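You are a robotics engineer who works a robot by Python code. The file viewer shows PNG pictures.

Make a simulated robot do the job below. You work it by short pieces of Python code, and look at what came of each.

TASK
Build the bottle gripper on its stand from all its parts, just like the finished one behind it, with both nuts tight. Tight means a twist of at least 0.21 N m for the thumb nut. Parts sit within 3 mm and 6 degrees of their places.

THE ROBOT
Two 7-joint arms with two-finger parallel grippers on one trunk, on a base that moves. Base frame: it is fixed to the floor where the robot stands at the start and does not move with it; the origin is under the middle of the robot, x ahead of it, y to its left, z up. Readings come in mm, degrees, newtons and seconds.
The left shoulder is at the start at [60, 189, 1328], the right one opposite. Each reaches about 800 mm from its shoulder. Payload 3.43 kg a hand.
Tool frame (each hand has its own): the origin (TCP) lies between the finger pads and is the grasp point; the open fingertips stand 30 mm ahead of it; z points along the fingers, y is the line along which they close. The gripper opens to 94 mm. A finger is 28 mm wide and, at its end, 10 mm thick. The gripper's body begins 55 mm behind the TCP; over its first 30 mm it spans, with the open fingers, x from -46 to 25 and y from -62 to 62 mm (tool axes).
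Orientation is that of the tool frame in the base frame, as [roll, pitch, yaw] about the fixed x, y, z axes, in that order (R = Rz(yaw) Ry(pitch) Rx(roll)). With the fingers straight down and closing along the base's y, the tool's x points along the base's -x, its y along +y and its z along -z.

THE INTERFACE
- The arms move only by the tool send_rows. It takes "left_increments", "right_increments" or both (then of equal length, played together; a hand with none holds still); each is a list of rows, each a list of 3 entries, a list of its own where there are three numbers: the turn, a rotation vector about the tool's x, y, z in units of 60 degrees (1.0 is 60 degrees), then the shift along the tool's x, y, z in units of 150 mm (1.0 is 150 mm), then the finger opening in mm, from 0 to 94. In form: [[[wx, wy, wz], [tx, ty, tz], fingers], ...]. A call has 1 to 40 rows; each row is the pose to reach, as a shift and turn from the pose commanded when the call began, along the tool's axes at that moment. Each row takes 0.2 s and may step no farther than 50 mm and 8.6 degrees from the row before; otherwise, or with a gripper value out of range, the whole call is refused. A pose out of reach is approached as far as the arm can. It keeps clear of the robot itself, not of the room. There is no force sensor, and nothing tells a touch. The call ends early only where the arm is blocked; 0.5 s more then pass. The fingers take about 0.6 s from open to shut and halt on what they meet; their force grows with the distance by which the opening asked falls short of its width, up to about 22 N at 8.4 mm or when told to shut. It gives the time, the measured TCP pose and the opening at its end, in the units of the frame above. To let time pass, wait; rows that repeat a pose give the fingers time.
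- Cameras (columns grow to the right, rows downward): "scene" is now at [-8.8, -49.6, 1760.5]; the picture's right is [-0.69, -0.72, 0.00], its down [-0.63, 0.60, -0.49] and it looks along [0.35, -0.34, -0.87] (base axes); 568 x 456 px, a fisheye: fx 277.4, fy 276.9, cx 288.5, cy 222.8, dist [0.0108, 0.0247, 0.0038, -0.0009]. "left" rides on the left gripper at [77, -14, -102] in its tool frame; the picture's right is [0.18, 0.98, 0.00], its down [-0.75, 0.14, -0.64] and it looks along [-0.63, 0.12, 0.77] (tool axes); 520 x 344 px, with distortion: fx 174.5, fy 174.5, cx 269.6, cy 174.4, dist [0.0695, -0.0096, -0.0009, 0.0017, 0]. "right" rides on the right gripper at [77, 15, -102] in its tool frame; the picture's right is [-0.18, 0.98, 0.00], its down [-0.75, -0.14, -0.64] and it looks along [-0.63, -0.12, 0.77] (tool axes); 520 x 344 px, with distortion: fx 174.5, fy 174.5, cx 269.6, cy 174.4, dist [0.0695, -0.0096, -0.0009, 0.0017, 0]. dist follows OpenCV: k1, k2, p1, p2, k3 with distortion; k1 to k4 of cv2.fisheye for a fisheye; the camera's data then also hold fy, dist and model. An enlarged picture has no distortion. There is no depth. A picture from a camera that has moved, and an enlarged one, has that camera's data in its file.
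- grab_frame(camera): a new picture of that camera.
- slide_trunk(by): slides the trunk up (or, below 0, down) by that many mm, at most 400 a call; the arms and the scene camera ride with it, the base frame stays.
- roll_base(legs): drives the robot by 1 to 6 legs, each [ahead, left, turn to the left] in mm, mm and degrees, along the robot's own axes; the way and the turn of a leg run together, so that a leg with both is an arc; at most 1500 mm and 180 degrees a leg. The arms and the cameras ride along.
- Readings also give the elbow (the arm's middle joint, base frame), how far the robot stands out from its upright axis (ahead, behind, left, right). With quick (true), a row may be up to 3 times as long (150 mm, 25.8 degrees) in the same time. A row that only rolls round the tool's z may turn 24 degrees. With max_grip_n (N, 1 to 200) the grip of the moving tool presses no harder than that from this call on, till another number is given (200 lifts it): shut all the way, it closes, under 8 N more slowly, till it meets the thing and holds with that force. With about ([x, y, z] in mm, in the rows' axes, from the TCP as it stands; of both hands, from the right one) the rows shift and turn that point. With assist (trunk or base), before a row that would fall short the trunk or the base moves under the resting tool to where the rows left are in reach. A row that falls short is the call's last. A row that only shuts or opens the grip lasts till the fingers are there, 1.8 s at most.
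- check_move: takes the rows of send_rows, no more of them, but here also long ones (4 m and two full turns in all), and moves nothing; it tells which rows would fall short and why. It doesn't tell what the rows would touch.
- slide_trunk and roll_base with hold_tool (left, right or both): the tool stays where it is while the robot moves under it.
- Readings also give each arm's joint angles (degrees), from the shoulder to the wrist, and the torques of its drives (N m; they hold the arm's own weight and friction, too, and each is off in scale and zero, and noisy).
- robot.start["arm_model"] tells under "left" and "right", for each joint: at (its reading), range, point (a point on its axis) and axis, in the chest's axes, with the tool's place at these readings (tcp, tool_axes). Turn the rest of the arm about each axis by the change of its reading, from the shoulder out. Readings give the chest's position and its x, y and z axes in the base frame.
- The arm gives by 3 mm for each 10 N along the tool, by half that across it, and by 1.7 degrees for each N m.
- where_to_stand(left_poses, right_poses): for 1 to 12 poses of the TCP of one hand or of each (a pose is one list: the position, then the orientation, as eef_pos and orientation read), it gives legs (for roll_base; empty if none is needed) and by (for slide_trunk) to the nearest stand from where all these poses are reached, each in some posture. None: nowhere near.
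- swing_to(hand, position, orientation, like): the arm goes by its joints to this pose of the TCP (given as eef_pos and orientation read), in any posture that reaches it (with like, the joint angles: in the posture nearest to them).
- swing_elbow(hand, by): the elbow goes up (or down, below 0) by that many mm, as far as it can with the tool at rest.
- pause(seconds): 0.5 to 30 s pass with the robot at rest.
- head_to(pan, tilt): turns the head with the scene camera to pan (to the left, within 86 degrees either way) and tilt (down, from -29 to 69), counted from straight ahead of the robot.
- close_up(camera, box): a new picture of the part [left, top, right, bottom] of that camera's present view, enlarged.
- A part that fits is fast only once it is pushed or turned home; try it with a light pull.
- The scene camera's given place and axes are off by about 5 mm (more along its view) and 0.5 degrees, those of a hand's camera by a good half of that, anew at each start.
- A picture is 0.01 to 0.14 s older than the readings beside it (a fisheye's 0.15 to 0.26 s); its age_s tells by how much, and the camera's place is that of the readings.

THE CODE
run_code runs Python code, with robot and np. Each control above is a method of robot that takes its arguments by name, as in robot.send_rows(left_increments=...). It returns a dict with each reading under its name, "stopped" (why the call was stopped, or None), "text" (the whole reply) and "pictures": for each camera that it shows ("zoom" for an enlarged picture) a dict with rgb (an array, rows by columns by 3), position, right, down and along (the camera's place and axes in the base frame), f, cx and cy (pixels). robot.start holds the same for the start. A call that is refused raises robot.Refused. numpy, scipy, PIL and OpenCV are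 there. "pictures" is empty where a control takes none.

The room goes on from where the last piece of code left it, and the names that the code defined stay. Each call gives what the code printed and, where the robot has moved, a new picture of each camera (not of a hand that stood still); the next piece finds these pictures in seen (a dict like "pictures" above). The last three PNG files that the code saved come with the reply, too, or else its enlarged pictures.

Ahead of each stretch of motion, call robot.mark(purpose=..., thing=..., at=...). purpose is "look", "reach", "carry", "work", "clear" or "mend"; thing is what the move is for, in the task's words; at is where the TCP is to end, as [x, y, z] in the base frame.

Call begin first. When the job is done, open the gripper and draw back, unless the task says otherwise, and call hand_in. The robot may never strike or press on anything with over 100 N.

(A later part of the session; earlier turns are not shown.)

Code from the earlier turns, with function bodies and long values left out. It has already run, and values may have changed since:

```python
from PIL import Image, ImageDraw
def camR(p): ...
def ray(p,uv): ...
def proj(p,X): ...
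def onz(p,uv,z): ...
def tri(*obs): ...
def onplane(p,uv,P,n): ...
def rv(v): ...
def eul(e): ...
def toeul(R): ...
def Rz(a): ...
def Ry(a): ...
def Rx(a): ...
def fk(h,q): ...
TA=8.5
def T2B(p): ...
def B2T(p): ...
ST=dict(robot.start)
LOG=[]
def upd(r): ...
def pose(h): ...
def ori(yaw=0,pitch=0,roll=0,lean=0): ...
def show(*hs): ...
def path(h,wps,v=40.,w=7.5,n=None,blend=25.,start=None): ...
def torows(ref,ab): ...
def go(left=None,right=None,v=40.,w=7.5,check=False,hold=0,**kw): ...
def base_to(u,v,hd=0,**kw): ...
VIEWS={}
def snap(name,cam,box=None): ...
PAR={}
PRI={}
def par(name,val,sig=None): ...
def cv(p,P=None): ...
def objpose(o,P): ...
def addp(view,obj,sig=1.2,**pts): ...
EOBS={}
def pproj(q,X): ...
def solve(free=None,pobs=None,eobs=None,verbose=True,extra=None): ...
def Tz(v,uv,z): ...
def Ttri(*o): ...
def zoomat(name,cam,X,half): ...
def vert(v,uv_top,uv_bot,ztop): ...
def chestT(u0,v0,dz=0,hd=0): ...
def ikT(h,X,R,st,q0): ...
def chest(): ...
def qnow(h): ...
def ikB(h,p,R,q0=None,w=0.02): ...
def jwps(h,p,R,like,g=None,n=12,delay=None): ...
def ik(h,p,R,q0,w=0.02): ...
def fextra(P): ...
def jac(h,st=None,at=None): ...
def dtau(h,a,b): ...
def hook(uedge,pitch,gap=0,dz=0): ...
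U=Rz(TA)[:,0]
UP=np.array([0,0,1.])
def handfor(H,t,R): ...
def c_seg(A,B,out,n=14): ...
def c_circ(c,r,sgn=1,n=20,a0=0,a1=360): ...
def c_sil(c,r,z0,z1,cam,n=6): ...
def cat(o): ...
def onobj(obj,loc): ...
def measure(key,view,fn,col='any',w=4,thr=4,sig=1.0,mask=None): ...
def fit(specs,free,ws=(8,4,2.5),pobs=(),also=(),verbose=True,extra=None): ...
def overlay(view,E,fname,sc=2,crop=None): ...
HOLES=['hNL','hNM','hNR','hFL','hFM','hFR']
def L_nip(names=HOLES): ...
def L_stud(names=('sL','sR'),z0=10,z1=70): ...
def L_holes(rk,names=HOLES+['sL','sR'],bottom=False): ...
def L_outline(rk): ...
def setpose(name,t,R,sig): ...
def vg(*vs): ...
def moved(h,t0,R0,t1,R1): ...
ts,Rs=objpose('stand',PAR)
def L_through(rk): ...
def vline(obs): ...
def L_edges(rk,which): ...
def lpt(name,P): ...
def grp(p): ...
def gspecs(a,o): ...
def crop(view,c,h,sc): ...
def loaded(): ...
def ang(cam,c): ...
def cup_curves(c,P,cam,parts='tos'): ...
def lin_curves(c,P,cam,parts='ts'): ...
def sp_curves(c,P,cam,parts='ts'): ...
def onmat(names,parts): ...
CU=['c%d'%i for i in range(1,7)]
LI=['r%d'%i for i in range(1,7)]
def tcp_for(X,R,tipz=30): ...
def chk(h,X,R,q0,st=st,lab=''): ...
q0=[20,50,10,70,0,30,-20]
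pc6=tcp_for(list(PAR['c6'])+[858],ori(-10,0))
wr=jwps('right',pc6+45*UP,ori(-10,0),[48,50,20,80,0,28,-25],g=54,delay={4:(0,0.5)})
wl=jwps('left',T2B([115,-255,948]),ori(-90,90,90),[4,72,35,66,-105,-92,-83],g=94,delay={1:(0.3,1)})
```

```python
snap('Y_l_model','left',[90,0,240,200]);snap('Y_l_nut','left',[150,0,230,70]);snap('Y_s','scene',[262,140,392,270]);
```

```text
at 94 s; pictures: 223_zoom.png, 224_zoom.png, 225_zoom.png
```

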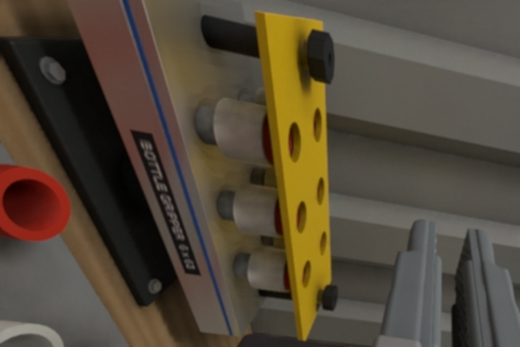

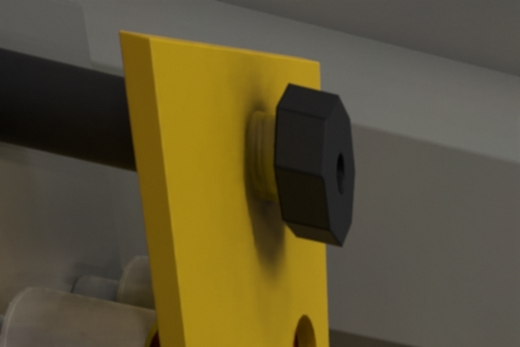

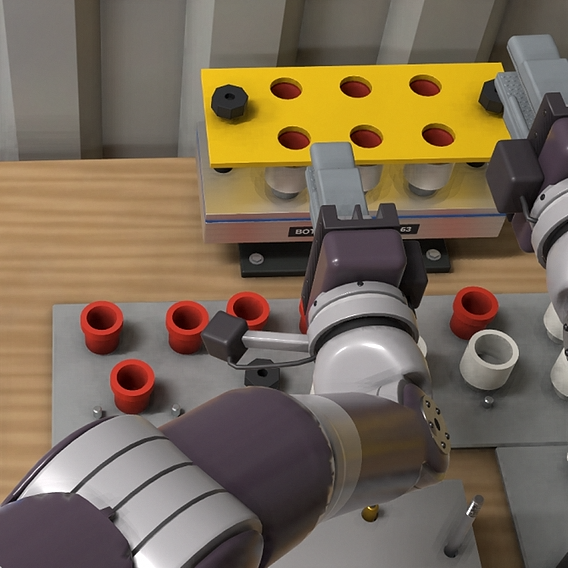

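```python
r=go(left=wl,right=wr);show()
zoomat('c6_r','right',list(PAR['c6'])+[860],60);zoomat('Z_l','left',[126,-511,930],55);zoomat('Z_s','scene',[126,-511,920],55);
```

```text
left T [ 115.3 -253.   947.7] eul [89.9 -0.1 -0.1] w 92.9 q [8.6, 70.6, 51.5, 45.8, -108.1, -94.0, -78.7] tau [1.47, -11.33, -6.96, -3.28, 0.06, -1.44, -0.03]
right T [ 226.5 -783.3  932.9] eul [-179.7    0.   170. ] w 54.2 q [42.8, 58.4, 15.5, 77.5, -0.3, 28.4, -22.5] tau [-0.5, -21.69, -6.98, -2.91, -0.08, 0.07, -0.12]
at 99 s; pictures: scene, right, left, 228_zoom.png, 230_zoom.png, 232_zoom.png
```

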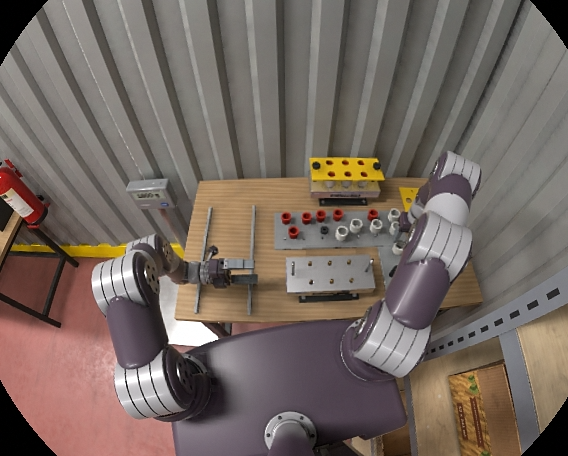

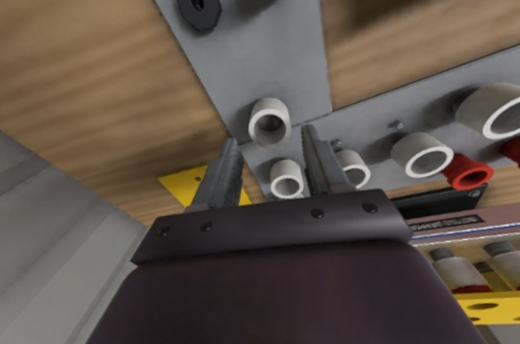

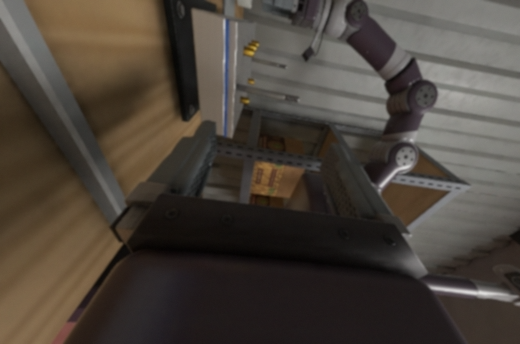

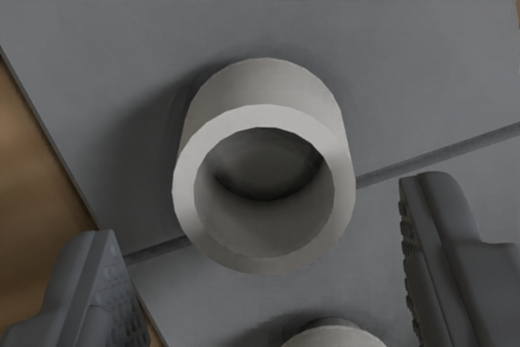

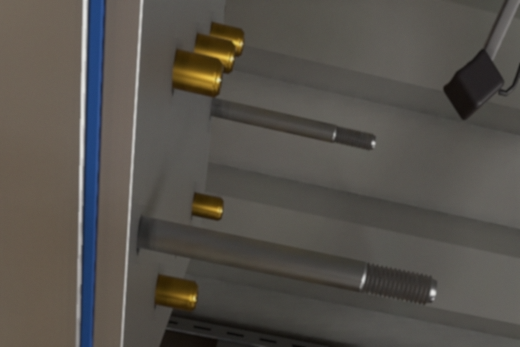

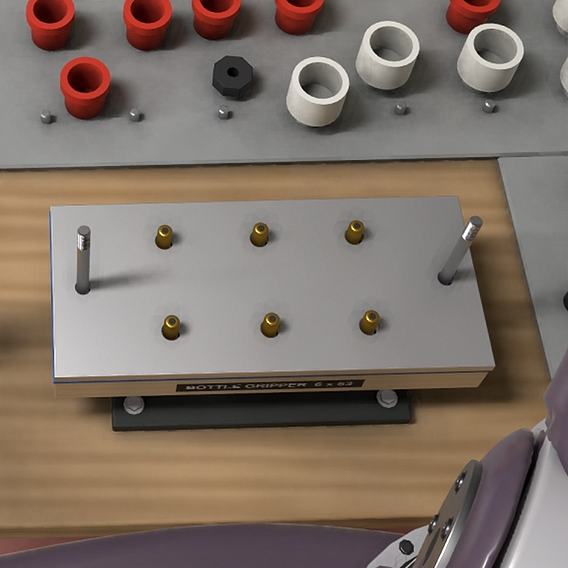

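```python
def c_end(z,r,cam,top,n=14,span=72):
    "silhouette arc of a cylinder's end"
    a=ang(cam,np.zeros(3));far=(cam[2]>z)==top;a+=180*far
    X,T,O=c_circ([0,0,z],r,1,n,a-span,a+span);return X,T,O+[0,0,1 if top else -1]
O3=np.zeros(3)
par('dcol',[12.5,50],[1,.7]);par('dlin',[39.5],[.7])
def L_part(kind,parts):
    def f(P,cam):
        o=[]
        if kind=='c':
            z,Ro,ri,hb,_=P['dc'];rc,H=P['dcol']
            if 't' in parts:o.append(c_end(0,Ro,cam,True))
            if 'i' in parts:o.append(c_circ(O3,ri,-1,28))
            if 's' in parts:o.append(c_sil(O3,Ro,-hb+2,-2,cam,8))
            if 'S' in parts:o.append(c_sil(O3,Ro,-hb+1,-hb+11,cam,6))
            if 'b' in parts:o.append(c_end(-hb,Ro,cam,False))
            if 'c' in parts:o.append(c_sil(O3,rc,-H+1,-hb-4,cam,8))
            if 'e' in parts:o.append(c_end(-H,rc,cam,False,8,55))
        if kind=='r':
            z,Ro,ri,hf,rb=P['dr'];H=P['dlin'][0]
            if 't' in parts:o.append(c_end(0,Ro,cam,True))
            if 'i' in parts:o.append(c_circ(O3,ri,-1,28))
            if 'f' in parts:o.append(c_sil(O3,Ro,-hf+1,-1,cam,3))
            if 'b' in parts:o.append(c_end(-hf,Ro,cam,False))
            if 's' in parts:o.append(c_sil(O3,rb,-H+2,-hf-3,cam,10))
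            if 'e' in parts:o.append(c_end(-H,rb,cam,False,12,60))
        if kind=='s':
            z,Ro,ri=P['ds']
            if 't' in parts:o.append(c_end(0,Ro,cam,True))
            if 'i' in parts:o.append(c_circ(O3,ri,-1,14))
            if 's' in parts:o.append(c_sil(O3,Ro,-60,-20,cam,12))
            if 'e' in parts:o.append(c_end(-62,Ro,cam,False,10,60))
        return cat(o)
    return f
COL={'c':'white','r':'red','s':'black'}
def locate(k,view):
    par('loose',list(PAR[k][:2])+[PAR['d'+k[0]][0],0],[3,3,.7,1e-3]);g=grp(VIEWS[view]);PAR[g][:]=0
    E=fit([(view,onobj('loose',L_part(k[0],{'c':'tib','r':'tib','s':'tse'}[k[0]])),COL[k[0]],'loose',dict(thr=2))],['loose'],ws=(12,5,2.5),verbose=False)
    r=((pproj(cv(view),E[0]['fn'](PAR,cv(view))[0][E[0]['idx']])-E[0]['uv'])*E[0]['n']).sum(1)
    print(k,'found',PAR['loose'][:3],'n',len(r),'med',np.median(abs(r)).round(2));del EOBS[(view,'loose')]
    return PAR['loose'][:3].copy(),len(r),np.median(abs(r))
X,n,m=locate('c6','c6_r')
def slot(h): return B2T(ts+Rs@lpt(h,PAR))[:2]
ZP=PAR['stand'][2]+11.0
Rg_=ori(-10,0);pg=tcp_for(X-[0,0,17],Rg_)
if n>40 and m<1 and np.linalg.norm(X[:2]-PAR['c6'])<3:
    r=go(right=[(pg+25*UP,Rg_,54),(pg,Rg_,52)],v=14)
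    r=go(right=[(None,None,30)],hold=1);show('right')
    p,R=pose('right');HELD=(R.T@(T2B(X)-p),R.T@Rz(TA));print(HELD[0])
    HELD[0][1]=0
    sl=slot('hNR');Rp_=ori(-5,0);top=T2B([sl[0],sl[1],ZP+14+50+4]);ph=top-Rp_@HELD[0]
    robot.mark(purpose='carry',thing='white cup',at=(ph-18*UP).tolist())
    r=go(right=[(p+30*UP,R,30),(T2B([232,-700,975]),R,30),(T2B([215,-590,1005]),Rp_,30),(T2B([150,-566,1005]),Rp_,30),(ph+12*UP+8*U,Rp_,30),(ph,Rp_,30)],v=30,hold=1);show('right')
    zoomat('h1_r','right',[sl[0]+10,sl[1]+25,940],100);zoomat('h1_l','left',[sl[0]+20,sl[1],940],42);zoomat('h1_s','scene',[126,-511,920],55)
```

```text
c6 found [ 226.37 -781.15  876.27] n 41 med 0.17
right T [ 227.6 -779.5  889.6] eul [179.7   0.  170. ] w 41.0 q [42.8, 65.2, 16.0, 72.7, 0.7, 26.0, -23.4] tau [-0.39, -21.92, -6.61, -2.47, -0.04, 0.08, -0.07]
[ 0.91 -1.91 13.32]
right T [  95.3 -571.8  982.3] eul [-179.9    0.2  174.7] w 41.0 q [18.7, 21.0, 41.6, 116.0, -9.5, 1.2, 6.0] tau [-0.28, -12.23, -5.36, -0.38, 0.05, 0.07, -0.16]
at 105 s; pictures: scene, right, 238_zoom.png, 240_zoom.png, 242_zoom.png
```

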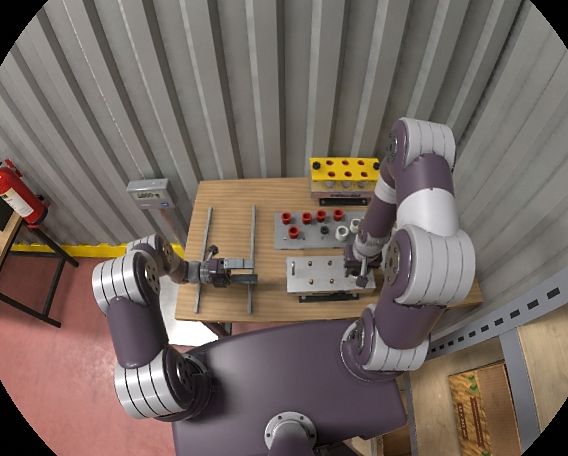

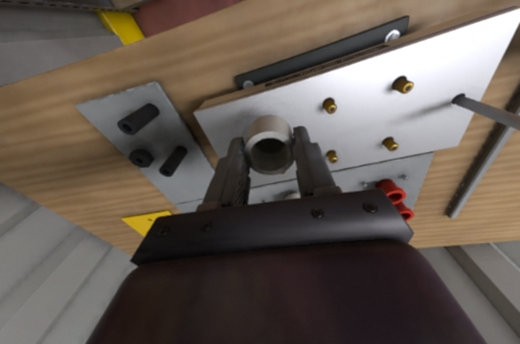

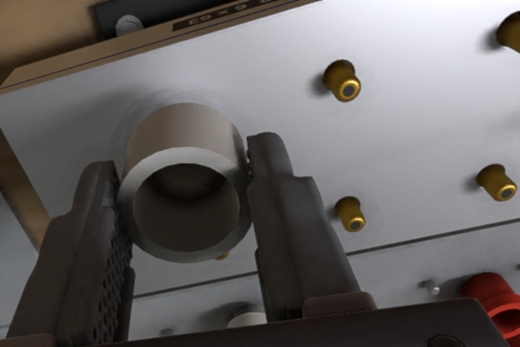

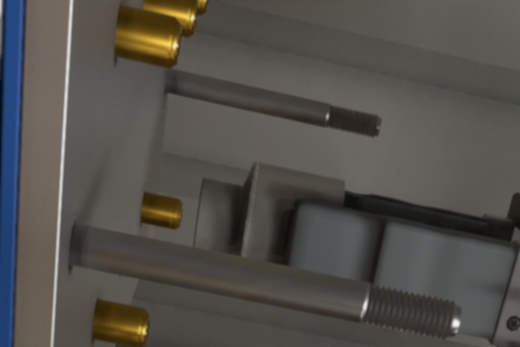

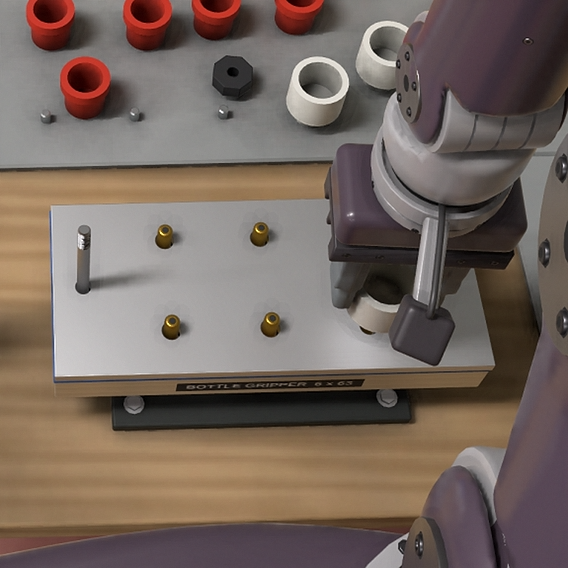

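```python
# collar size from the cups on the mat
def onmat2(names,parts):
    def fn(P,q):
        o=[]
        for k in names:
            c=T2B(list(P[k])+[P['d'+k[0]][0]]);X,T,O=L_part(k[0],parts)(P,q['position']-c);o.append((X+c,T,O))
        return cat(o)
    return fn
E=fit([(v,onmat2(cs,'ce'),'any','col',dict(thr=1.5)) for v,cs in dict(U_s2=['c5','c6','c4'],B_s_yel=['c5','c4','c3'],X_s=['c1','c2','c3'],J_l2=['c3']).items()],['dcol'],ws=(5,3))
E=fit([(v,onmat2(cs,'e'),'red','le') for v,cs in dict(U_s1=['r1','r5'],X_s=['r3','r4','r5'],reds=LI).items()],['dlin'],ws=(5,3))
par('bore',[2.3],[.4])
def L_nip2(names): return lambda P,cam:cat([c_sil(lpt(h,P),P['rad'][0],12.5,22,cam,5) for h in names])
def L_bore(names): return lambda P,cam:cat([c_circ(lpt('n'+h[1:],P),P['bore'][0],-1,12) for h in names])
def camview(cam):
    p=dict(robot.grab_frame(camera=cam)['pictures'][cam]);p['cam']=cam;p['st']=dict(ST);return p
def zoomon(name,full,X,half):
    c=proj(cv(full),X);H,W=full['rgb'].shape[:2];hx,hy=(half,half) if full['cam']=='scene' else (half,half*344/520)
    if not(4<c[0]<W-4 and 4<c[1]<H-4): return False
    snap(name,full['cam'],[max(0,c[0]-hx),max(0,c[1]-hy),min(W,c[0]+hx),min(H,c[1]+hy)]);return True
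def sp_(nm,dz=0): return ts+Rs@(lpt(nm,PAR)+[0,0,dz])
def align_cup(tag,sl,nips,useobs=True):
    p,R=pose('right');setpose('held',p+R@HELD[0],Rz(TA)@(Rz(-TA)@R@HELD[1]),[1.5,1.5,1.2,1e-3,.5,.5])
    f=camview('right');t,_=objpose('held',PAR);S_=[]
    zoomon(tag+'_p',f,t-12*UP,52)
    S_+=[(tag+'_p',onobj('held',L_part('c','i')),'white','i',dict(thr=1.5)),(tag+'_p',onobj('held',L_part('c','tb')),'any','o',dict(thr=1.5))]
    for h in nips:
        if zoomon(tag+h,f,sp_('n'+h[1:],-5),44): S_+=[(tag+h,onobj('stand',L_nip2([h])),'brass','n',dict(thr=2)),(tag+h,onobj('stand',L_bore([h])),'brass','b',dict(thr=2))]
    return S_
S1=align_cup('a1','hNR',['hNM','hNL','hFM','hFL'])
E=fit(S1,['held','bore']+vg('a1_p'),ws=(14,7,3));print(PAR[vg('a1_p')[0]])
def offs(nm,H=50):
    t,R=objpose('held',PAR);return B2T(t-H*R[:,2])-B2T(sp_(nm))
print('right cam only: bottom offset',offs('nNR'))
def sheet(E,views,fname,sc=1):
    ims=[]
    for v in views: overlay(v,E,'tmp_.bmp',sc);ims.append(Image.open('tmp_.bmp').copy())
    w=max(i.width for i in ims);h=max(i.height for i in ims);nc=min(2,len(ims));W_=Image.new('RGB',(w*nc,h*((len(ims)+nc-1)//nc)))
    for k,i in enumerate(ims): W_.paste(i,(w*(k%nc),h*(k//nc)))
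    W_.save(fname)
S2=[('h1_l',onobj('stand',L_nip2(['hNR','hNL','hFL'])),'brass','n',dict(thr=2)),('h1_l',onobj('stand',L_stud(['sL','sR'],15,68)),'any','st',dict(thr=1)),('h1_l',onobj('held',L_part('c','ceSb')),'any','o',dict(thr=.8,mask=lambda u:u[1]<225+0.17*(u[0]-100)))]
E=fit(S1+S2,['held']+vg('a1_p','h1_l'),ws=(6,3));print('both: bottom offset',offs('nNR'))
sheet(E,['a1_p','a1hNM','a1hFL','h1_l'],'o1.png')
```

```text
dcol [12.86 48.73] +- [0.08 0.18]
rms [] [('U_s2', 52, 0.94), ('B_s_yel', 54, 0.8), ('X_s', 65, 1.42), ('J_l2', 20, 0.8)]
dlin [35.72] +- [0.11]
rms [] [('U_s1', 24, 0.6), ('X_s', 36, 0.84), ('reds', 72, 0.58)]
held [  93.92 -572.28  968.      4.7     0.14   -0.02] +- [0.16 0.12 0.26 0.   0.17 0.2 ]
bore [2.08] +- [0.03]
rms [] [('a1_p', 23, 0.26), ('a1_p', 27, 0.28), ('a1hNM', 9, 0.98), ('a1hNM', 12, 0.15), ('a1hNL', 9, 1.4), ('a1hNL', 12, 0.13), ('a1hFM', 10, 1.14), ('a1hFM', 12, 0.08), ('a1hFL', 10, 1.04), ('a1hFL', 12, 0.17)]
[ 1.78 -0.46 -0.53  0.01  0.02  0.01]
right cam only: bottom offset [0.1  0.91 3.7 ]
held [  93.84 -572.28  968.15    4.7     0.13   -0.01] +- [0.12 0.11 0.22 0.   0.16 0.18]
rms [] [('a1_p', 23, 0.23), ('a1_p', 27, 0.34), ('a1hNM', 9, 0.99), ('a1hNM', 12, 0.15), ('a1hNL', 10, 1.41), ('a1hNL', 12, 0.17), ('a1hFM', 10, 1.13), ('a1hFM', 12, 0.08), ('a1hFL', 10, 1.02), ('a1hFL', 12, 0.12), ('h1_l', 23, 0.36), ('h1_l', 47, 0.36), ('h1_l', 29, 0.13)]
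both: bottom offset [0.02 0.91 3.85]
at 105 s; pictures: o1.png
```

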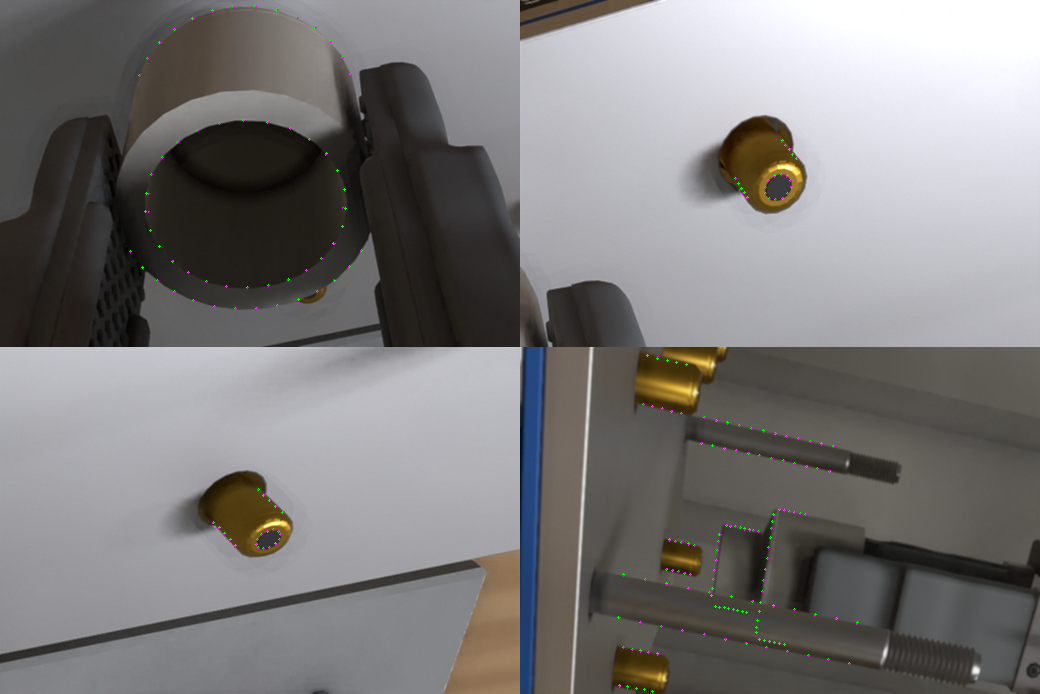

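```python
PAR['rad'][0]=PRI['rad'][0]=4.85
def force(h,ref):
    d=-dtau(h,ST,ref);Jv,Jw=jac(h,at=[0,0,30]);W=1/np.array([.3,.3,.22,.18,.07,.07,.07])
    A=np.r_[Jv.T*W[:,None],np.eye(3)/15];return np.linalg.lstsq(A,np.r_[d*W,0,0,0],rcond=None)[0]
def rel(h,d,g=None,**kw):
    p,R=pose(h);return go(**{h:[(p+Rz(TA)@np.array(x,float),R,g) for x in np.reshape(d,(-1,3))]},**kw)
o=offs('nNR',48.8);print(o);ref=dict(ST)
rel('right',[[-o[0],-o[1],-1.5],[-o[0],-o[1],-o[2]-4]],v=2);F=force('right',ref);print(F);show('right')
if F[2]<5:
    rel('right',[0,0,-12.5],v=3,hold=1);F=force('right',ref);print(F);show('right')
zoomat('h2_l','left',[sl[0]+20,sl[1],925],42);
```

```text
[0.02 0.91 5.05]
[-0.13 -0.08 -0.76]
right T [  94.2 -575.2  972.8] eul [-179.9    0.1  174.7] w 41.0 q [19.0, 20.9, 45.0, 113.1, -10.3, 0.9, 6.5] tau [-0.45, -12.75, -5.3, -0.69, -0.03, 0.08, -0.09]
[0.39 0.28 9.61]
right T [  94.7 -573.7  963.2] eul [-179.9    0.3  174.7] w 41.0 q [19.0, 20.0, 49.8, 109.0, -11.3, 0.9, 7.5] tau [-0.27, -9.42, -3.39, 0.19, -0.05, 0.19, -0.04]
at 108 s; pictures: scene, right, 253_zoom.png
```

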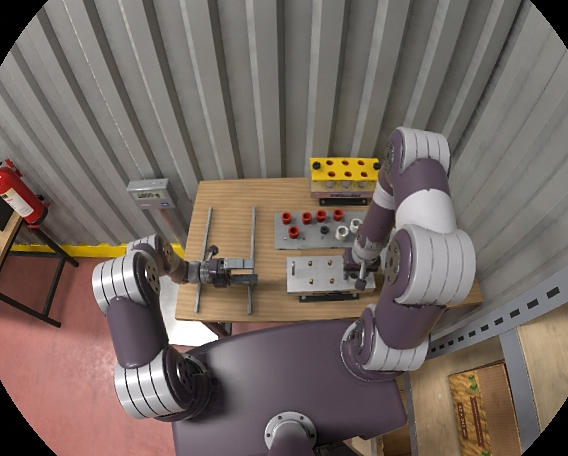

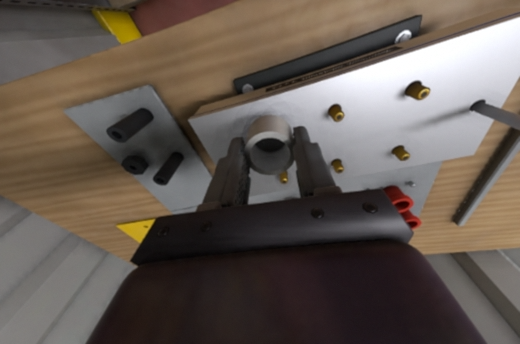

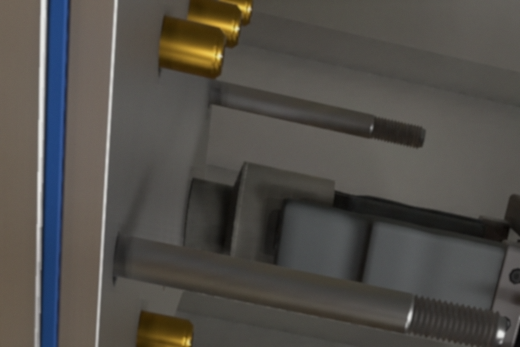

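```python
S1=align_cup('a2','hNR',['hNM','hNL','hFM','hFL'])
S2=[('h2_l',onobj('stand',L_nip2(['hNL','hFL'])),'brass','n',dict(thr=2)),('h2_l',onobj('stand',L_stud(['sL','sR'],15,68)),'any','st',dict(thr=1)),('h2_l',onobj('held',L_part('c','ceSb')),'any','o',dict(thr=.8,mask=lambda u:u[1]<235))]
E=fit(S1+S2,['held']+vg('a2_p','h2_l'),ws=(14,7,3),verbose=False);print(PAR['held'],'bottom vs plate',offs('hNR',48.8)-[0,0,11])
robot.mark(purpose='work',thing='white cup',at=pose('right')[0].tolist())
rel('right',[0,0,4.5],v=2,hold=1);print(force('right',ref));show('right')
S1=align_cup('a3','hNR',['hNM','hNL','hFM','hFL'])
E=fit(S1,['held']+vg('a3_p'),ws=(14,7,3),verbose=False);print(PAR['held'],'bottom vs plate',offs('hNR',48.8)-[0,0,11])
zoomat('h3_l','left',[sl[0]+20,sl[1],925],42);sheet(E,['a3_p','h3_l'],'o1.png')
```

```text
[  93.51 -573.26  949.17    4.7    -0.06   -0.08] bottom vs plate [-0.13 -0.11  0.11]
[ 0.67  3.29 -4.53]
right T [  94.7 -573.7  963.3] eul [-179.9    0.2  174.7] w 41.0 q [19.2, 20.5, 48.9, 109.9, -11.0, 0.5, 7.1] tau [0.7, -13.75, -5.93, -0.44, -0.03, 0.21, -0.11]
[  93.6  -573.25  949.25    4.7    -0.04    0.04] bottom vs plate [-0.07  0.    0.19]
at 109 s; pictures: scene, o1.png
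```

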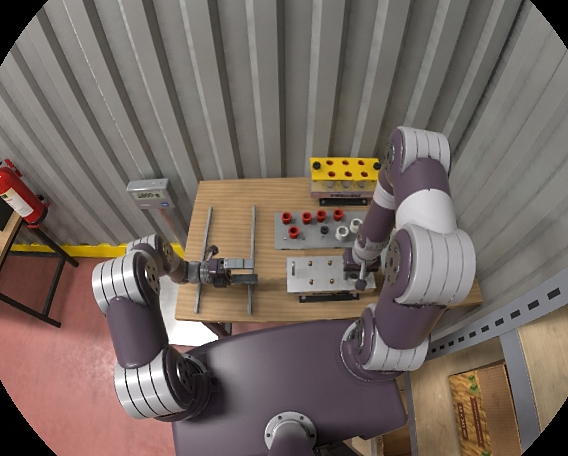

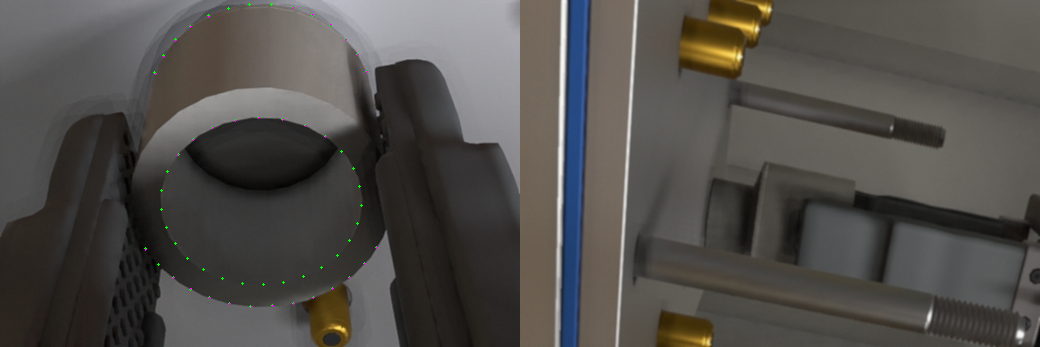

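```python
ZC=59.9; DONE={'hNR':'c'}; cnt=[10]
def L_at(names,kind,parts,z):
    def f(P,cam):
        o=[]
        for h in names:
            c=lpt(h,P)+[0,0,z];X,T,O=L_part(kind,parts)(P,cam-c);o.append((X+c,T,O))
        return cat(o)
    return f
def visible(f,X):
    "roughly free of the hand in its own camera"
    c=proj(cv(f),X);w=ST['right_gripper_width']
    if not(25<c[0]<495 and 15<c[1]<192): return False
    return not(abs(c[0]-272)<42+w*0.55 and c[1]>108)
def align(kind,target,verbose=False,obs=None):
    cnt[0]+=1;tag='al%d'%cnt[0]
    p,R=pose('right');setpose('held',p+R@HELD[0],R@HELD[1],[1.5,1.5,1.2,1e-3,.4,.4])
    f=camview('right');t,_=objpose('held',PAR);S_=[];vs=[tag+'_p'];zoomon(tag+'_p',f,t-{'c':12,'r':10,'s':22}[kind]*UP,52)
    if kind=='c': S_+=[(tag+'_p',onobj('held',L_part('c','i')),'white','i',dict(thr=1.5)),(tag+'_p',onobj('held',L_part('c','tb')),'any','o',dict(thr=1.5))]
    if kind=='r': S_+=[(tag+'_p',onobj('held',L_part('r','i')),'red','i',dict(thr=1.5)),(tag+'_p',onobj('held',L_part('r','te')),'red','o',dict(thr=1.5))]
    nref=0
    for h in HOLES:
        if h==target: continue
        if h not in DONE:
            if visible(f,sp_('n'+h[1:])) and zoomon(tag+h,f,sp_('n'+h[1:],-5),44):
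                c0=cv(f)['position'];X=sp_('n'+h[1:]);hid=False
                for k in DONE:
                    for z in(ts[2]+ZC,ts[2]+ZC-15,ts[2]+ZC-30): hid|=np.linalg.norm((X+(c0-X)*(z-X[2])/(c0[2]-X[2])-sp_(k))[:2])<26
                if hid: continue
                S_+=[(tag+h,onobj('stand',L_nip2([h])),'brass','n',dict(thr=2)),(tag+h,onobj('stand',L_bore([h])),'brass','b',dict(thr=2))];vs.append(tag+h);nref+=1
        else:
            z=ZC if DONE[h]=='c' else ZL
            if visible(f,sp_(h,z)) and zoomon(tag+h,f,sp_(h,z-5),52):
                k=DONE[h];S_+=[(tag+h,onobj('stand',L_at([h],k,'i',z)),COL[k],'i',dict(thr=2.5)),(tag+h,onobj('stand',L_at([h],k,'t',z)),'any' if k=='c' else 'red','t',dict(thr=2.5))];vs.append(tag+h);nref+=1
    if obs: S_+=obs(tag);vs.append(tag+'_l')
    E=fit(S_,['held']+vg(*vs),ws=(14,7,3),verbose=verbose)
    res=[]
    for e in E:
        q=cv(e['view']);r=((pproj(q,e['fn'](PAR,q)[0][e['idx']])-e['uv'])*e['n']).sum(1);res.append((len(r),round(float(np.median(abs(r))),2)))
    print(' held',PAR['held'],'refs',nref,'grp',PAR[vg(vs[0])[0]][:3],res)
    sheet(E,vs[:4],'o1.png')
    for k in [k for k in EOBS if k[0].startswith(tag)]: del EOBS[k]
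    return nref>=2 and np.median([x[1] for x in res])<0.8 and res[0][0]>=10
NAME={'c':'white cup','r':'red liner','s':'spacer'}
def fetch(k,Rg_,depth,opening,via,close):
    "from the present place to the part k, grip it"
    global HELD
    kind=k[0];pg=tcp_for(list(PAR[k][:2])+[PAR['d'+kind][0]-depth],Rg_)
    robot.mark(purpose='reach',thing=NAME[kind],at=pg.tolist())
    r=go(right=via+[(pg+(depth+28)*UP,Rg_,opening)],v=36)
    if r['stopped']: return False
    cnt[0]+=1;v='lo%d'%cnt[0];zoomat(v,'right',list(PAR[k][:2])+[PAR['d'+kind][0]-12],60);X,n,m=locate(k,v)
    if not(n>=25 and m<1 and np.linalg.norm(X[:2]-PAR[k][:2])<3.5): print('locate failed');return False
    pg=tcp_for(X-[0,0,depth],Rg_);p0,R0=pose('right');H=Rg_.T@(T2B(X)-pg)
    go(right=[(pg+(depth+8)*UP,Rg_,opening),(pg,Rg_,opening-2)],v=14)
    go(right=[(None,None,close)],hold=1);p,R=pose('right');H2=R.T@(T2B(X)-p);H=(H+H2)/2;H[1]=0
    HELD=(H,Rg_.T@Rz(TA));print(' gripped',ST['right_gripper_width'],H);return True
def handat(top,Rp_): return T2B(top)-Rp_@HELD[0]
def release(opening,up):
    p,R=pose('right');go(right=[(None,None,opening)],hold=0)
    return [(p+up*UP,R,opening)]
def seat(nm,H,zseat,push=3.2,pull=1.5,start=4):
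    "nm: feature on the axis; zseat: height of the part's top when home"
    t,R=objpose('held',PAR);o=B2T(t-H*R[:,2])-B2T(sp_(nm));ref=dict(ST);trav=t[2]-zseat;print(' offset',o,'travel',trav.round(1))
    if np.linalg.norm(o[:2])>3.5: return False
    d1=o[2]+start
    rel('right',[[-o[0],-o[1],-min(1.5,o[2]/2)],[-o[0],-o[1],-d1]],v=2.2);F=force('right',ref);print(' F started',F)
    if F[2]>5.5: return False
    rest=trav-d1
    rel('right',[0,0,-(rest+push)],v=3.5,hold=1);F=force('right',ref);z1=ST['right_eef_pos'][2];print(' F home',F,'moved',round(ref['right_eef_pos'][2]-z1,1))
    if not(5<F[2]<22): return False
    if pull:
        rel('right',[0,0,F[2]*0.3+pull],v=3,hold=0);F=force('right',ref);print(' F pull',F,'rose',round(ST['right_eef_pos'][2]-z1,1))
    return F
def do_cup(k,h,yawg,pitch,yawp,viain,viaout):
    robot.mark(purpose='clear',thing='white cup',at=(pose('right')[0]+30*UP).tolist())
    w=release(53,27);Rg_=ori(yawg,pitch)
    if not fetch(k,Rg_,17,54,w+[(T2B(x),Rg_,54) for x in viain],30): return
    p,R=pose('right');sl=slot(h);Rp_=ori(yawp,pitch);ph=handat([sl[0],sl[1],ZP+14+48.8+4.5],Rp_)
    robot.mark(purpose='carry',thing='white cup',at=(ph-18*UP).tolist())
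    go(right=[(p+32*UP,R,30)]+[(T2B(x),Rp_,30) for x in viaout]+[(ph+12*UP+10*U,Rp_,30),(ph,Rp_,30)],v=32,hold=1);show('right')
    if not align('c',h): print('align doubtful');return
    F=seat('n'+h[1:],48.8,ts[2]+ZC)
    if F is not False: DONE[h]='c'
    return F
do_cup('c5','hNM',-10,0,0,[(150,-570,1015),(240,-680,1005)],[(285,-720,960),(225,-560,1000),(165,-512,1000)])
```

```text
c5 found [ 307.2  -787.92  876.05] n 48 med 0.14
 gripped 40.5 [-1.03  0.   13.18]
right T [  96.5 -511.7  979.6] eul [179.9   0.1 180. ] w 40.5 q [5.3, 21.0, 42.4, 115.7, 1.6, 0.9, 3.1] tau [-0.36, -12.23, -5.31, -0.18, -0.1, -0.03, -0.06]
 held [  98.19 -511.72  965.62   10.      0.03    0.31] refs 1 grp [0.57 0.35 0.61] [(20, 0.19), (27, 0.24), (18, 0.21), (6, 0.08)]
align doubtful
at 120 s; pictures: scene, right, o1.png
```

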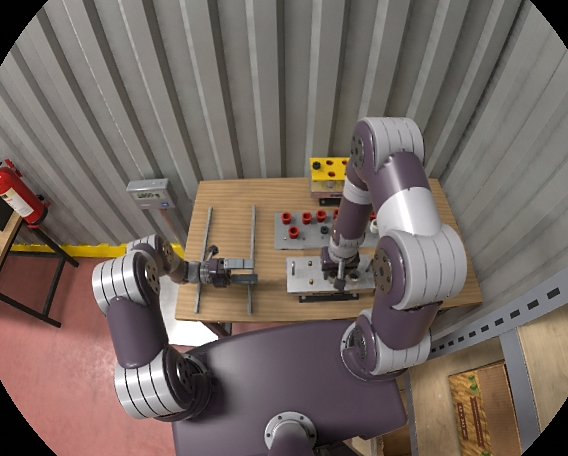

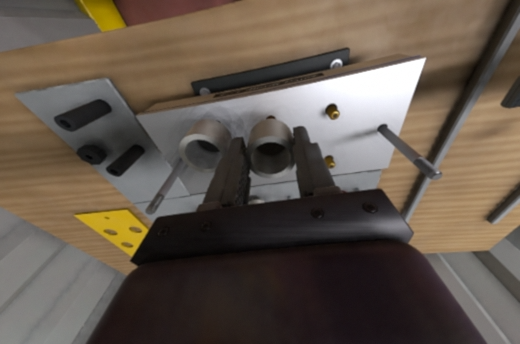

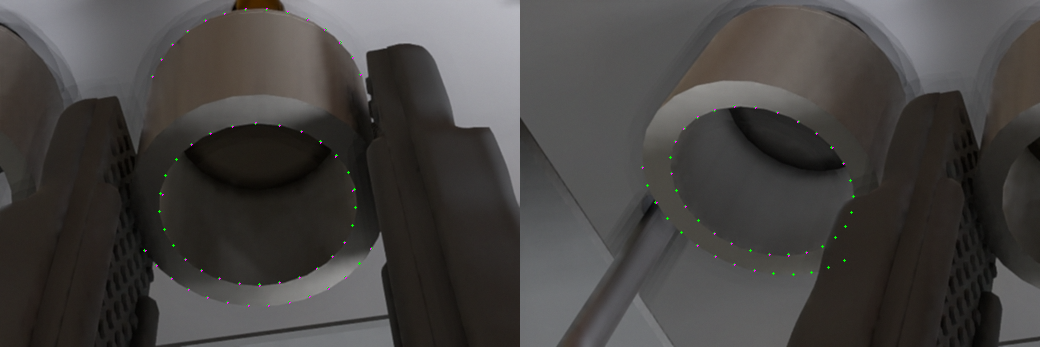

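```python
def visible(f,X):
    c=proj(cv(f),X);w=ST['right_gripper_width']
    if not(25<c[0]<495 and 12<c[1]<186): return False
    return not(c[1]>119 and abs(c[0]-270)<0.62*w+20+(c[1]-135)*0.42)
_align=align
def studspecs(tag):
    f=camview('right');o=[]
    for s in('sL','sR'):
        if visible(f,sp_(s,30)) and visible(f,sp_(s,68)) and zoomon(tag+s,f,sp_(s,50),50): o.append((tag+s,onobj('stand',L_stud([s],18,68)),'any','st',dict(thr=1.5,sig=1.5)))
    return o
def align(kind,target,verbose=False,obs=None):
    cnt[0]+=1;tag='al%d'%cnt[0]
    p,R=pose('right');setpose('held',p+R@HELD[0],R@HELD[1],[2,2,1.5,1e-3,.4,.4])
    f=camview('right');t,_=objpose('held',PAR);S_=[];vs=[tag+'_p'];zoomon(tag+'_p',f,t-{'c':12,'r':10,'s':22}[kind]*UP,56)
    if kind=='c': S_+=[(tag+'_p',onobj('held',L_part('c','i')),'white','i',dict(thr=1.5)),(tag+'_p',onobj('held',L_part('c','tb')),'any','o',dict(thr=1.5))]
    if kind=='r': S_+=[(tag+'_p',onobj('held',L_part('r','i')),'red','i',dict(thr=1.5)),(tag+'_p',onobj('held',L_part('r','te')),'red','o',dict(thr=1.5))]
    if kind=='s': S_+=[(tag+'_p',onobj('held',L_part('s','tse')),'black','o',dict(thr=1.0)),(tag+'_p',onobj('held',L_part('s','i')),'white','i',dict(thr=.6))]
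    nref=0
    for h in HOLES:
        if h==target and kind=='c': continue
        if h not in DONE:
            X=sp_('n'+h[1:]);c0=cv(f)['position'];hid=False
            for k in DONE:
                for z in(ts[2]+ZC,ts[2]+ZC-15,ts[2]+ZC-30): hid|=np.linalg.norm((X+(c0-X)*(z-X[2])/(c0[2]-X[2])-sp_(k))[:2])<26
            if not hid and visible(f,X) and zoomon(tag+h,f,X-5*UP,44):
                S_+=[(tag+h,onobj('stand',L_nip2([h])),'brass','n',dict(thr=2)),(tag+h,onobj('stand',L_bore([h])),'brass','b',dict(thr=2))];vs.append(tag+h);nref+=1
        else:
            z=ZC if DONE[h]=='c' else ZL
            if visible(f,sp_(h,z)) and zoomon(tag+h,f,sp_(h,z-5),56):
                k=DONE[h];S_+=[(tag+h,onobj('stand',L_at([h],k,'i',z)),COL[k],'i',dict(thr=2.0)),(tag+h,onobj('stand',L_at([h],k,'t',z)),'any' if k=='c' else 'red','t',dict(thr=2.5))];vs.append(tag+h);nref+=1
    st_=studspecs(tag);S_+=st_;nref+=0.5*len(st_);vs+=[s[0] for s in st_]
    if obs: S_+=obs(tag);vs.insert(1,tag+'_l')
    E=fit(S_,['held']+vg(*vs),ws=(16,8,3),verbose=verbose)
    res=[]
    for e in E:
        q=cv(e['view']);r=((pproj(q,e['fn'](PAR,q)[0][e['idx']])-e['uv'])*e['n']).sum(1);res.append((len(r),round(float(np.median(abs(r))),2)))
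    t,Rh=objpose('held',PAR);P2=dict(PAR);g=vg(vs[0])[0];d=camR(f)@PAR[g][:3]
    print(' held',PAR['held'],'in hand',R.T@(t-p-d),'refs',nref,'grp',PAR[g][:3],res)
    sheet(E,vs[:4],'o1.png')
    for k in [k for k in EOBS if k[0].startswith(tag)]: del EOBS[k]
    return nref>=2 and np.median([x[1] for x in res])<0.8 and res[0][0]>=10
print(align('c','hNM'),offs('nNM',48.8))
```

```text
held [  98.21 -511.74  965.51   10.      0.03    0.23] in hand [-0.9  -0.48 13.74] refs 3.5 grp [0.54 0.29 0.7 ] [(19, 0.16), (26, 0.26), (8, 0.33), (12, 0.06), (22, 0.18), (7, 0.06), (7, 0.13), (12, 0.13), (24, 0.49)]
True [ 3.91 -1.33  2.41]
at 120 s; pictures: o1.png
```

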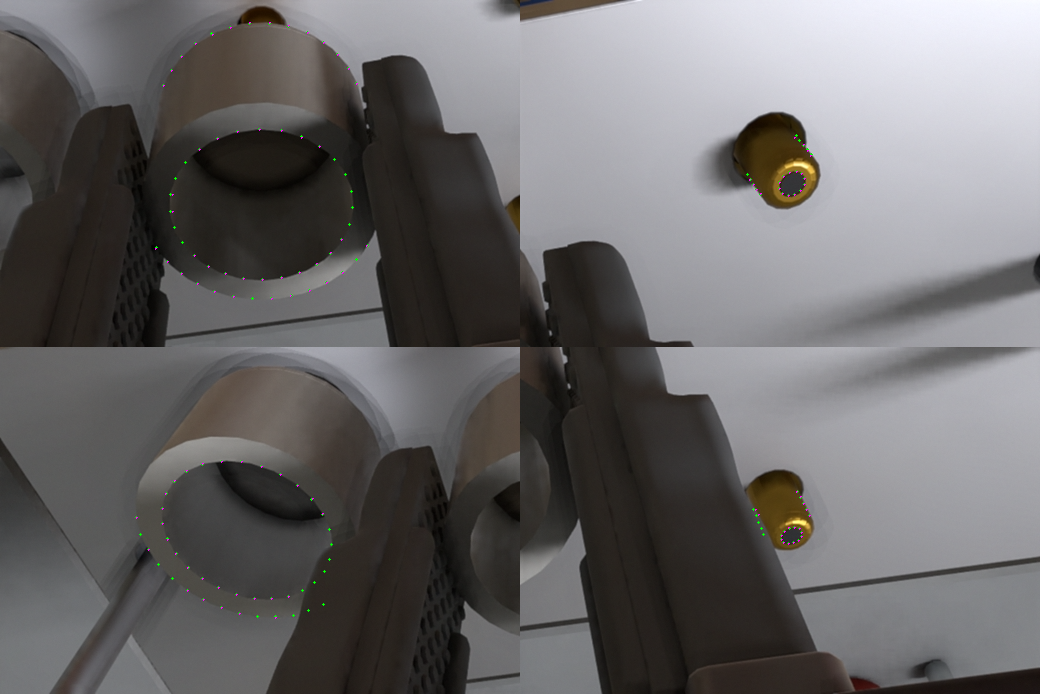

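```python
def insert(kind,h,nm,H,zseat,obs=None,**kw):
    for it in range(3):
        if not align(kind,h,obs=obs): print('align doubtful');return False
        t,R=objpose('held',PAR);o=B2T(t-H*R[:,2])-B2T(sp_(*nm) if isinstance(nm,tuple) else sp_(nm))
        if np.linalg.norm(o[:2])<1.7 and o[2]>1: break
        print(' re-centre',o);rel('right',[-o[0],-o[1],2.5-o[2]],v=2.5,hold=1)
    else: return False
    return seat(nm,H,zseat,**kw)
def seat(nm,H,zseat,push=3.2,pull=1.5,start=4,fmin=5):
    t,R=objpose('held',PAR);o=B2T(t-H*R[:,2])-B2T(sp_(*nm) if isinstance(nm,tuple) else sp_(nm));ref=dict(ST);trav=t[2]-zseat;print(' offset',o,'travel',trav.round(1))
    d1=o[2]+start
    rel('right',[[-o[0],-o[1],-min(1.5,o[2]/3)],[-o[0],-o[1],-d1]],v=2.0);F=force('right',ref);print(' F started',F)
    if F[2]>5.5: return False
    rel('right',[0,0,-(trav-d1+push)],v=3.5,hold=1);F=force('right',ref);z1=ST['right_eef_pos'][2];print(' F home',F,'moved',round(ref['right_eef_pos'][2]-z1,1))
    if not(fmin<F[2]<22) or ref['right_eef_pos'][2]-z1<trav-2.5: return False
    if pull:
        rel('right',[0,0,F[2]*0.3+pull],v=3,hold=0);F=force('right',ref);print(' F pull',F,'rose',round(ST['right_eef_pos'][2]-z1,1))
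    return F
F=insert('c','hNM','nNM',48.8,ts[2]+ZC)
if F is not False: DONE['hNM']='c'
def do_cup(k,h,yawg,pitch,yawp,viain,viaout):
    robot.mark(purpose='clear',thing='white cup',at=(pose('right')[0]+30*UP).tolist())
    w=release(53,27);Rg_=ori(yawg,pitch)
    if not fetch(k,Rg_,17,54,w+[(T2B(x),Rg_,54) for x in viain],30): return
    p,R=pose('right');sl=slot(h);Rp_=ori(yawp,pitch);ph=handat([sl[0],sl[1],ZP+14+48.8+6],Rp_)
    robot.mark(purpose='carry',thing='white cup',at=(ph-20*UP).tolist())
    go(right=[(p+32*UP,R,30)]+[(T2B(x),Rp_,30) for x in viaout]+[(ph+12*UP+10*U,Rp_,30),(ph,Rp_,30)],v=32,hold=1);show('right')
    F=insert('c',h,'n'+h[1:],48.8,ts[2]+ZC)
    if F is not False: DONE[h]='c'
    return F
```

```text
held [  98.2  -511.75  965.5    10.      0.02    0.27] in hand [-0.9  -0.5  13.74] refs 3.5 grp [0.55 0.27 0.7 ] [(19, 0.16), (27, 0.26), (7, 0.28), (12, 0.09), (22, 0.16), (6, 0.11), (7, 0.05), (12, 0.08), (24, 0.5)]
 re-centre [ 3.89 -1.31  2.4 ]
 held [  93.63 -510.87  966.4    10.      0.02    0.26] in hand [-2.6   0.86 13.75] refs 3.5 grp [ 0.41 -0.1  -0.15] [(22, 0.2), (27, 0.24), (8, 0.37), (12, 0.07), (15, 0.17), (5, 0.13), (5, 0.05), (10, 0.08), (24, 0.57)]
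 offset [-0.67 -0.43  3.3 ] travel 17.2
 F started [ 0.29 -1.72  0.7 ]
 F home [ 1.67 -6.13 11.1 ] moved 17.1
 F pull [ 1.23 -2.42 -1.38] rose 0.0
at 126 s; pictures: scene, right, o1.png
```

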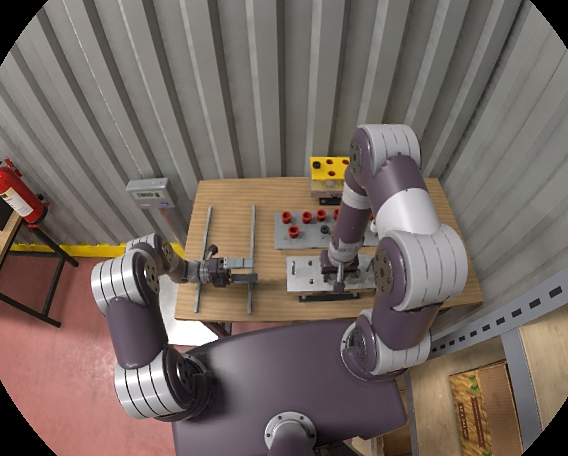

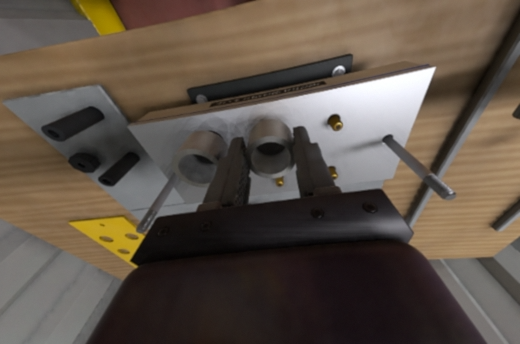

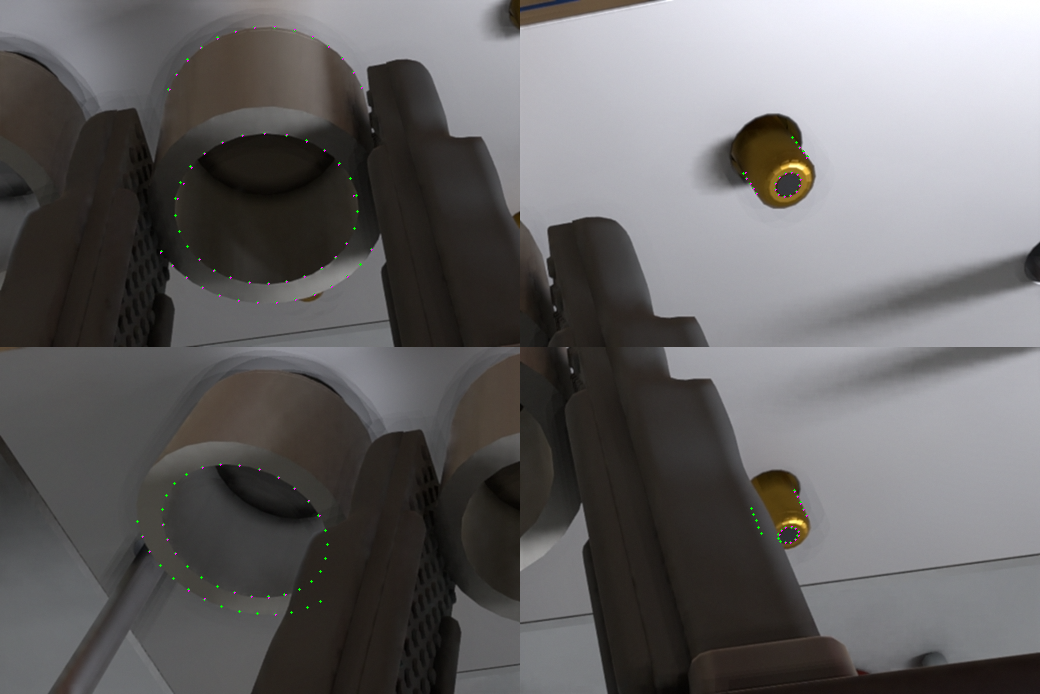

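```python
seat.__defaults__=(3.2,2.4,4,5)
print(do_cup('c1','hNL',0,0,5,[(170,-520,1005)],[(260,-530,965),(215,-462,1000),(160,-452,1002)]))
```

```text
c1 found [ 293.9  -576.38  874.94] n 38 med 0.14
 gripped 41.0 [-0.79  0.   12.88]
right T [  94.4 -447.3  979.7] eul [-180.     0.2 -175.1] w 41.0 q [-8.9, 18.2, 45.6, 111.4, -1.6, 4.6, 15.5] tau [-0.24, -13.02, -5.33, -1.01, -0.09, 0.02, -0.11]
 held [  95.71 -446.73  967.72    4.9    -0.52    0.01] in hand [-0.96  0.11 11.22] refs 3.0 grp [ 0.37 -0.29  0.75] [(23, 0.34), (28, 0.19), (23, 0.24), (7, 0.16), (7, 0.17), (12, 0.14), (10, 0.06), (12, 0.1)]
 offset [1.36 0.54 4.62] travel 18.6
 F started [ 1.13 -3.86  2.65]
 F home [ 0.96 -0.41  4.05] moved 19.0
False
at 138 s; pictures: scene, right, o1.png
```

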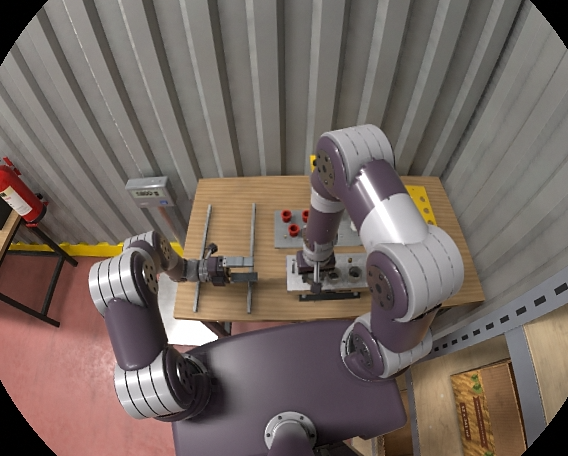

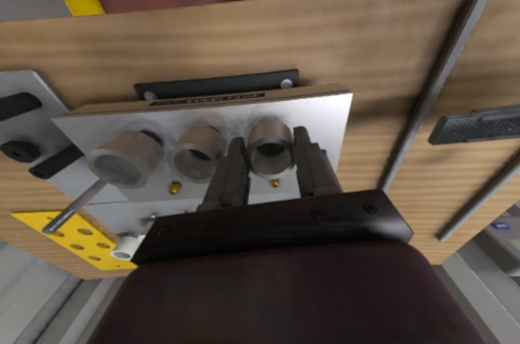

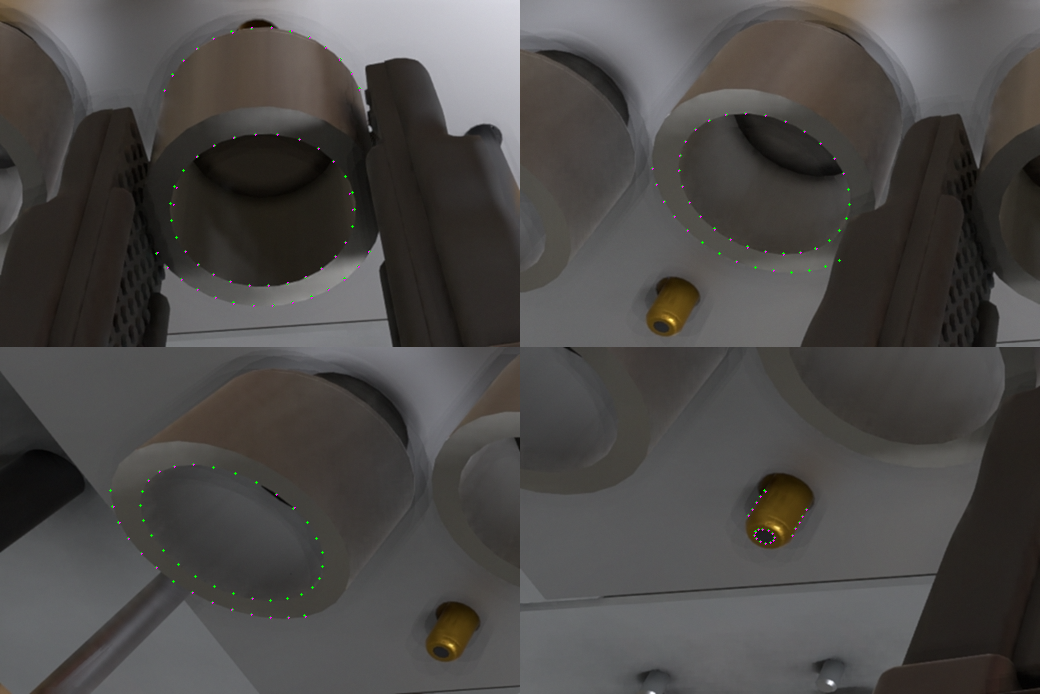

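```python
ref=[l for l in LOG if l.get('t')][-3];ref=dict(ST,**ref);show('right')
rel('right',[0,0,-2],v=2,hold=1);F=force('right',ref);print(F);show('right')
align('c','hNL');print(offs('hNL',48.8)-[0,0,11])
rel('right',[0,0,6.5],v=3,hold=1);print(force('right',ref));show('right')
align('c','hNL');print(offs('hNL',48.8)-[0,0,11])
```

```text
right T [  91.7 -447.8  960.7] eul [-180.     0.2 -175.1] w 41.0 q [-8.9, 18.2, 48.9, 108.7, -2.2, 3.9, 16.2] tau [-0.43, -11.36, -4.34, -0.31, -0.08, 0.2, -0.05]
[ 0.28 -3.31 11.06]
right T [  91.7 -447.7  960.7] eul [-180.     0.2 -175.1] w 41.0 q [-8.9, 18.3, 48.9, 108.6, -2.2, 4.0, 16.2] tau [-1.25, -9.34, -4.01, -0.76, -0.14, -0.14, -0.02]
 held [  91.97 -447.06  946.47    4.9    -0.23   -0.01] in hand [-0.76  0.4  13.85] refs 2.0 grp [ 0.1  -0.67 -0.06] [(3, 2.49), (22, 0.29), (22, 0.26), (11, 0.1), (5, 0.21), (13, 0.17)]
[-2.63  0.17 -2.58]
[ 3.14 -5.68 -8.1 ]
right T [  91.7 -447.7  960.7] eul [-180.     0.2 -175.1] w 41.0 q [-9.1, 17.8, 49.1, 108.9, -3.2, 3.9, 17.4] tau [-1.93, -15.63, -6.05, -0.77, -0.05, 0.11, -0.08]
 held [  92.26 -447.31  946.11    4.9    -0.16    0.09] in hand [-0.99  0.07 14.25] refs 2.0 grp [ 0.16 -0.62 -0.08] [(1, 2.98), (20, 0.56), (22, 0.24), (11, 0.14), (4, 0.22), (12, 0.14)]
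[-2.39  0.   -2.94]
at 140 s; pictures: scene, o1.png
```

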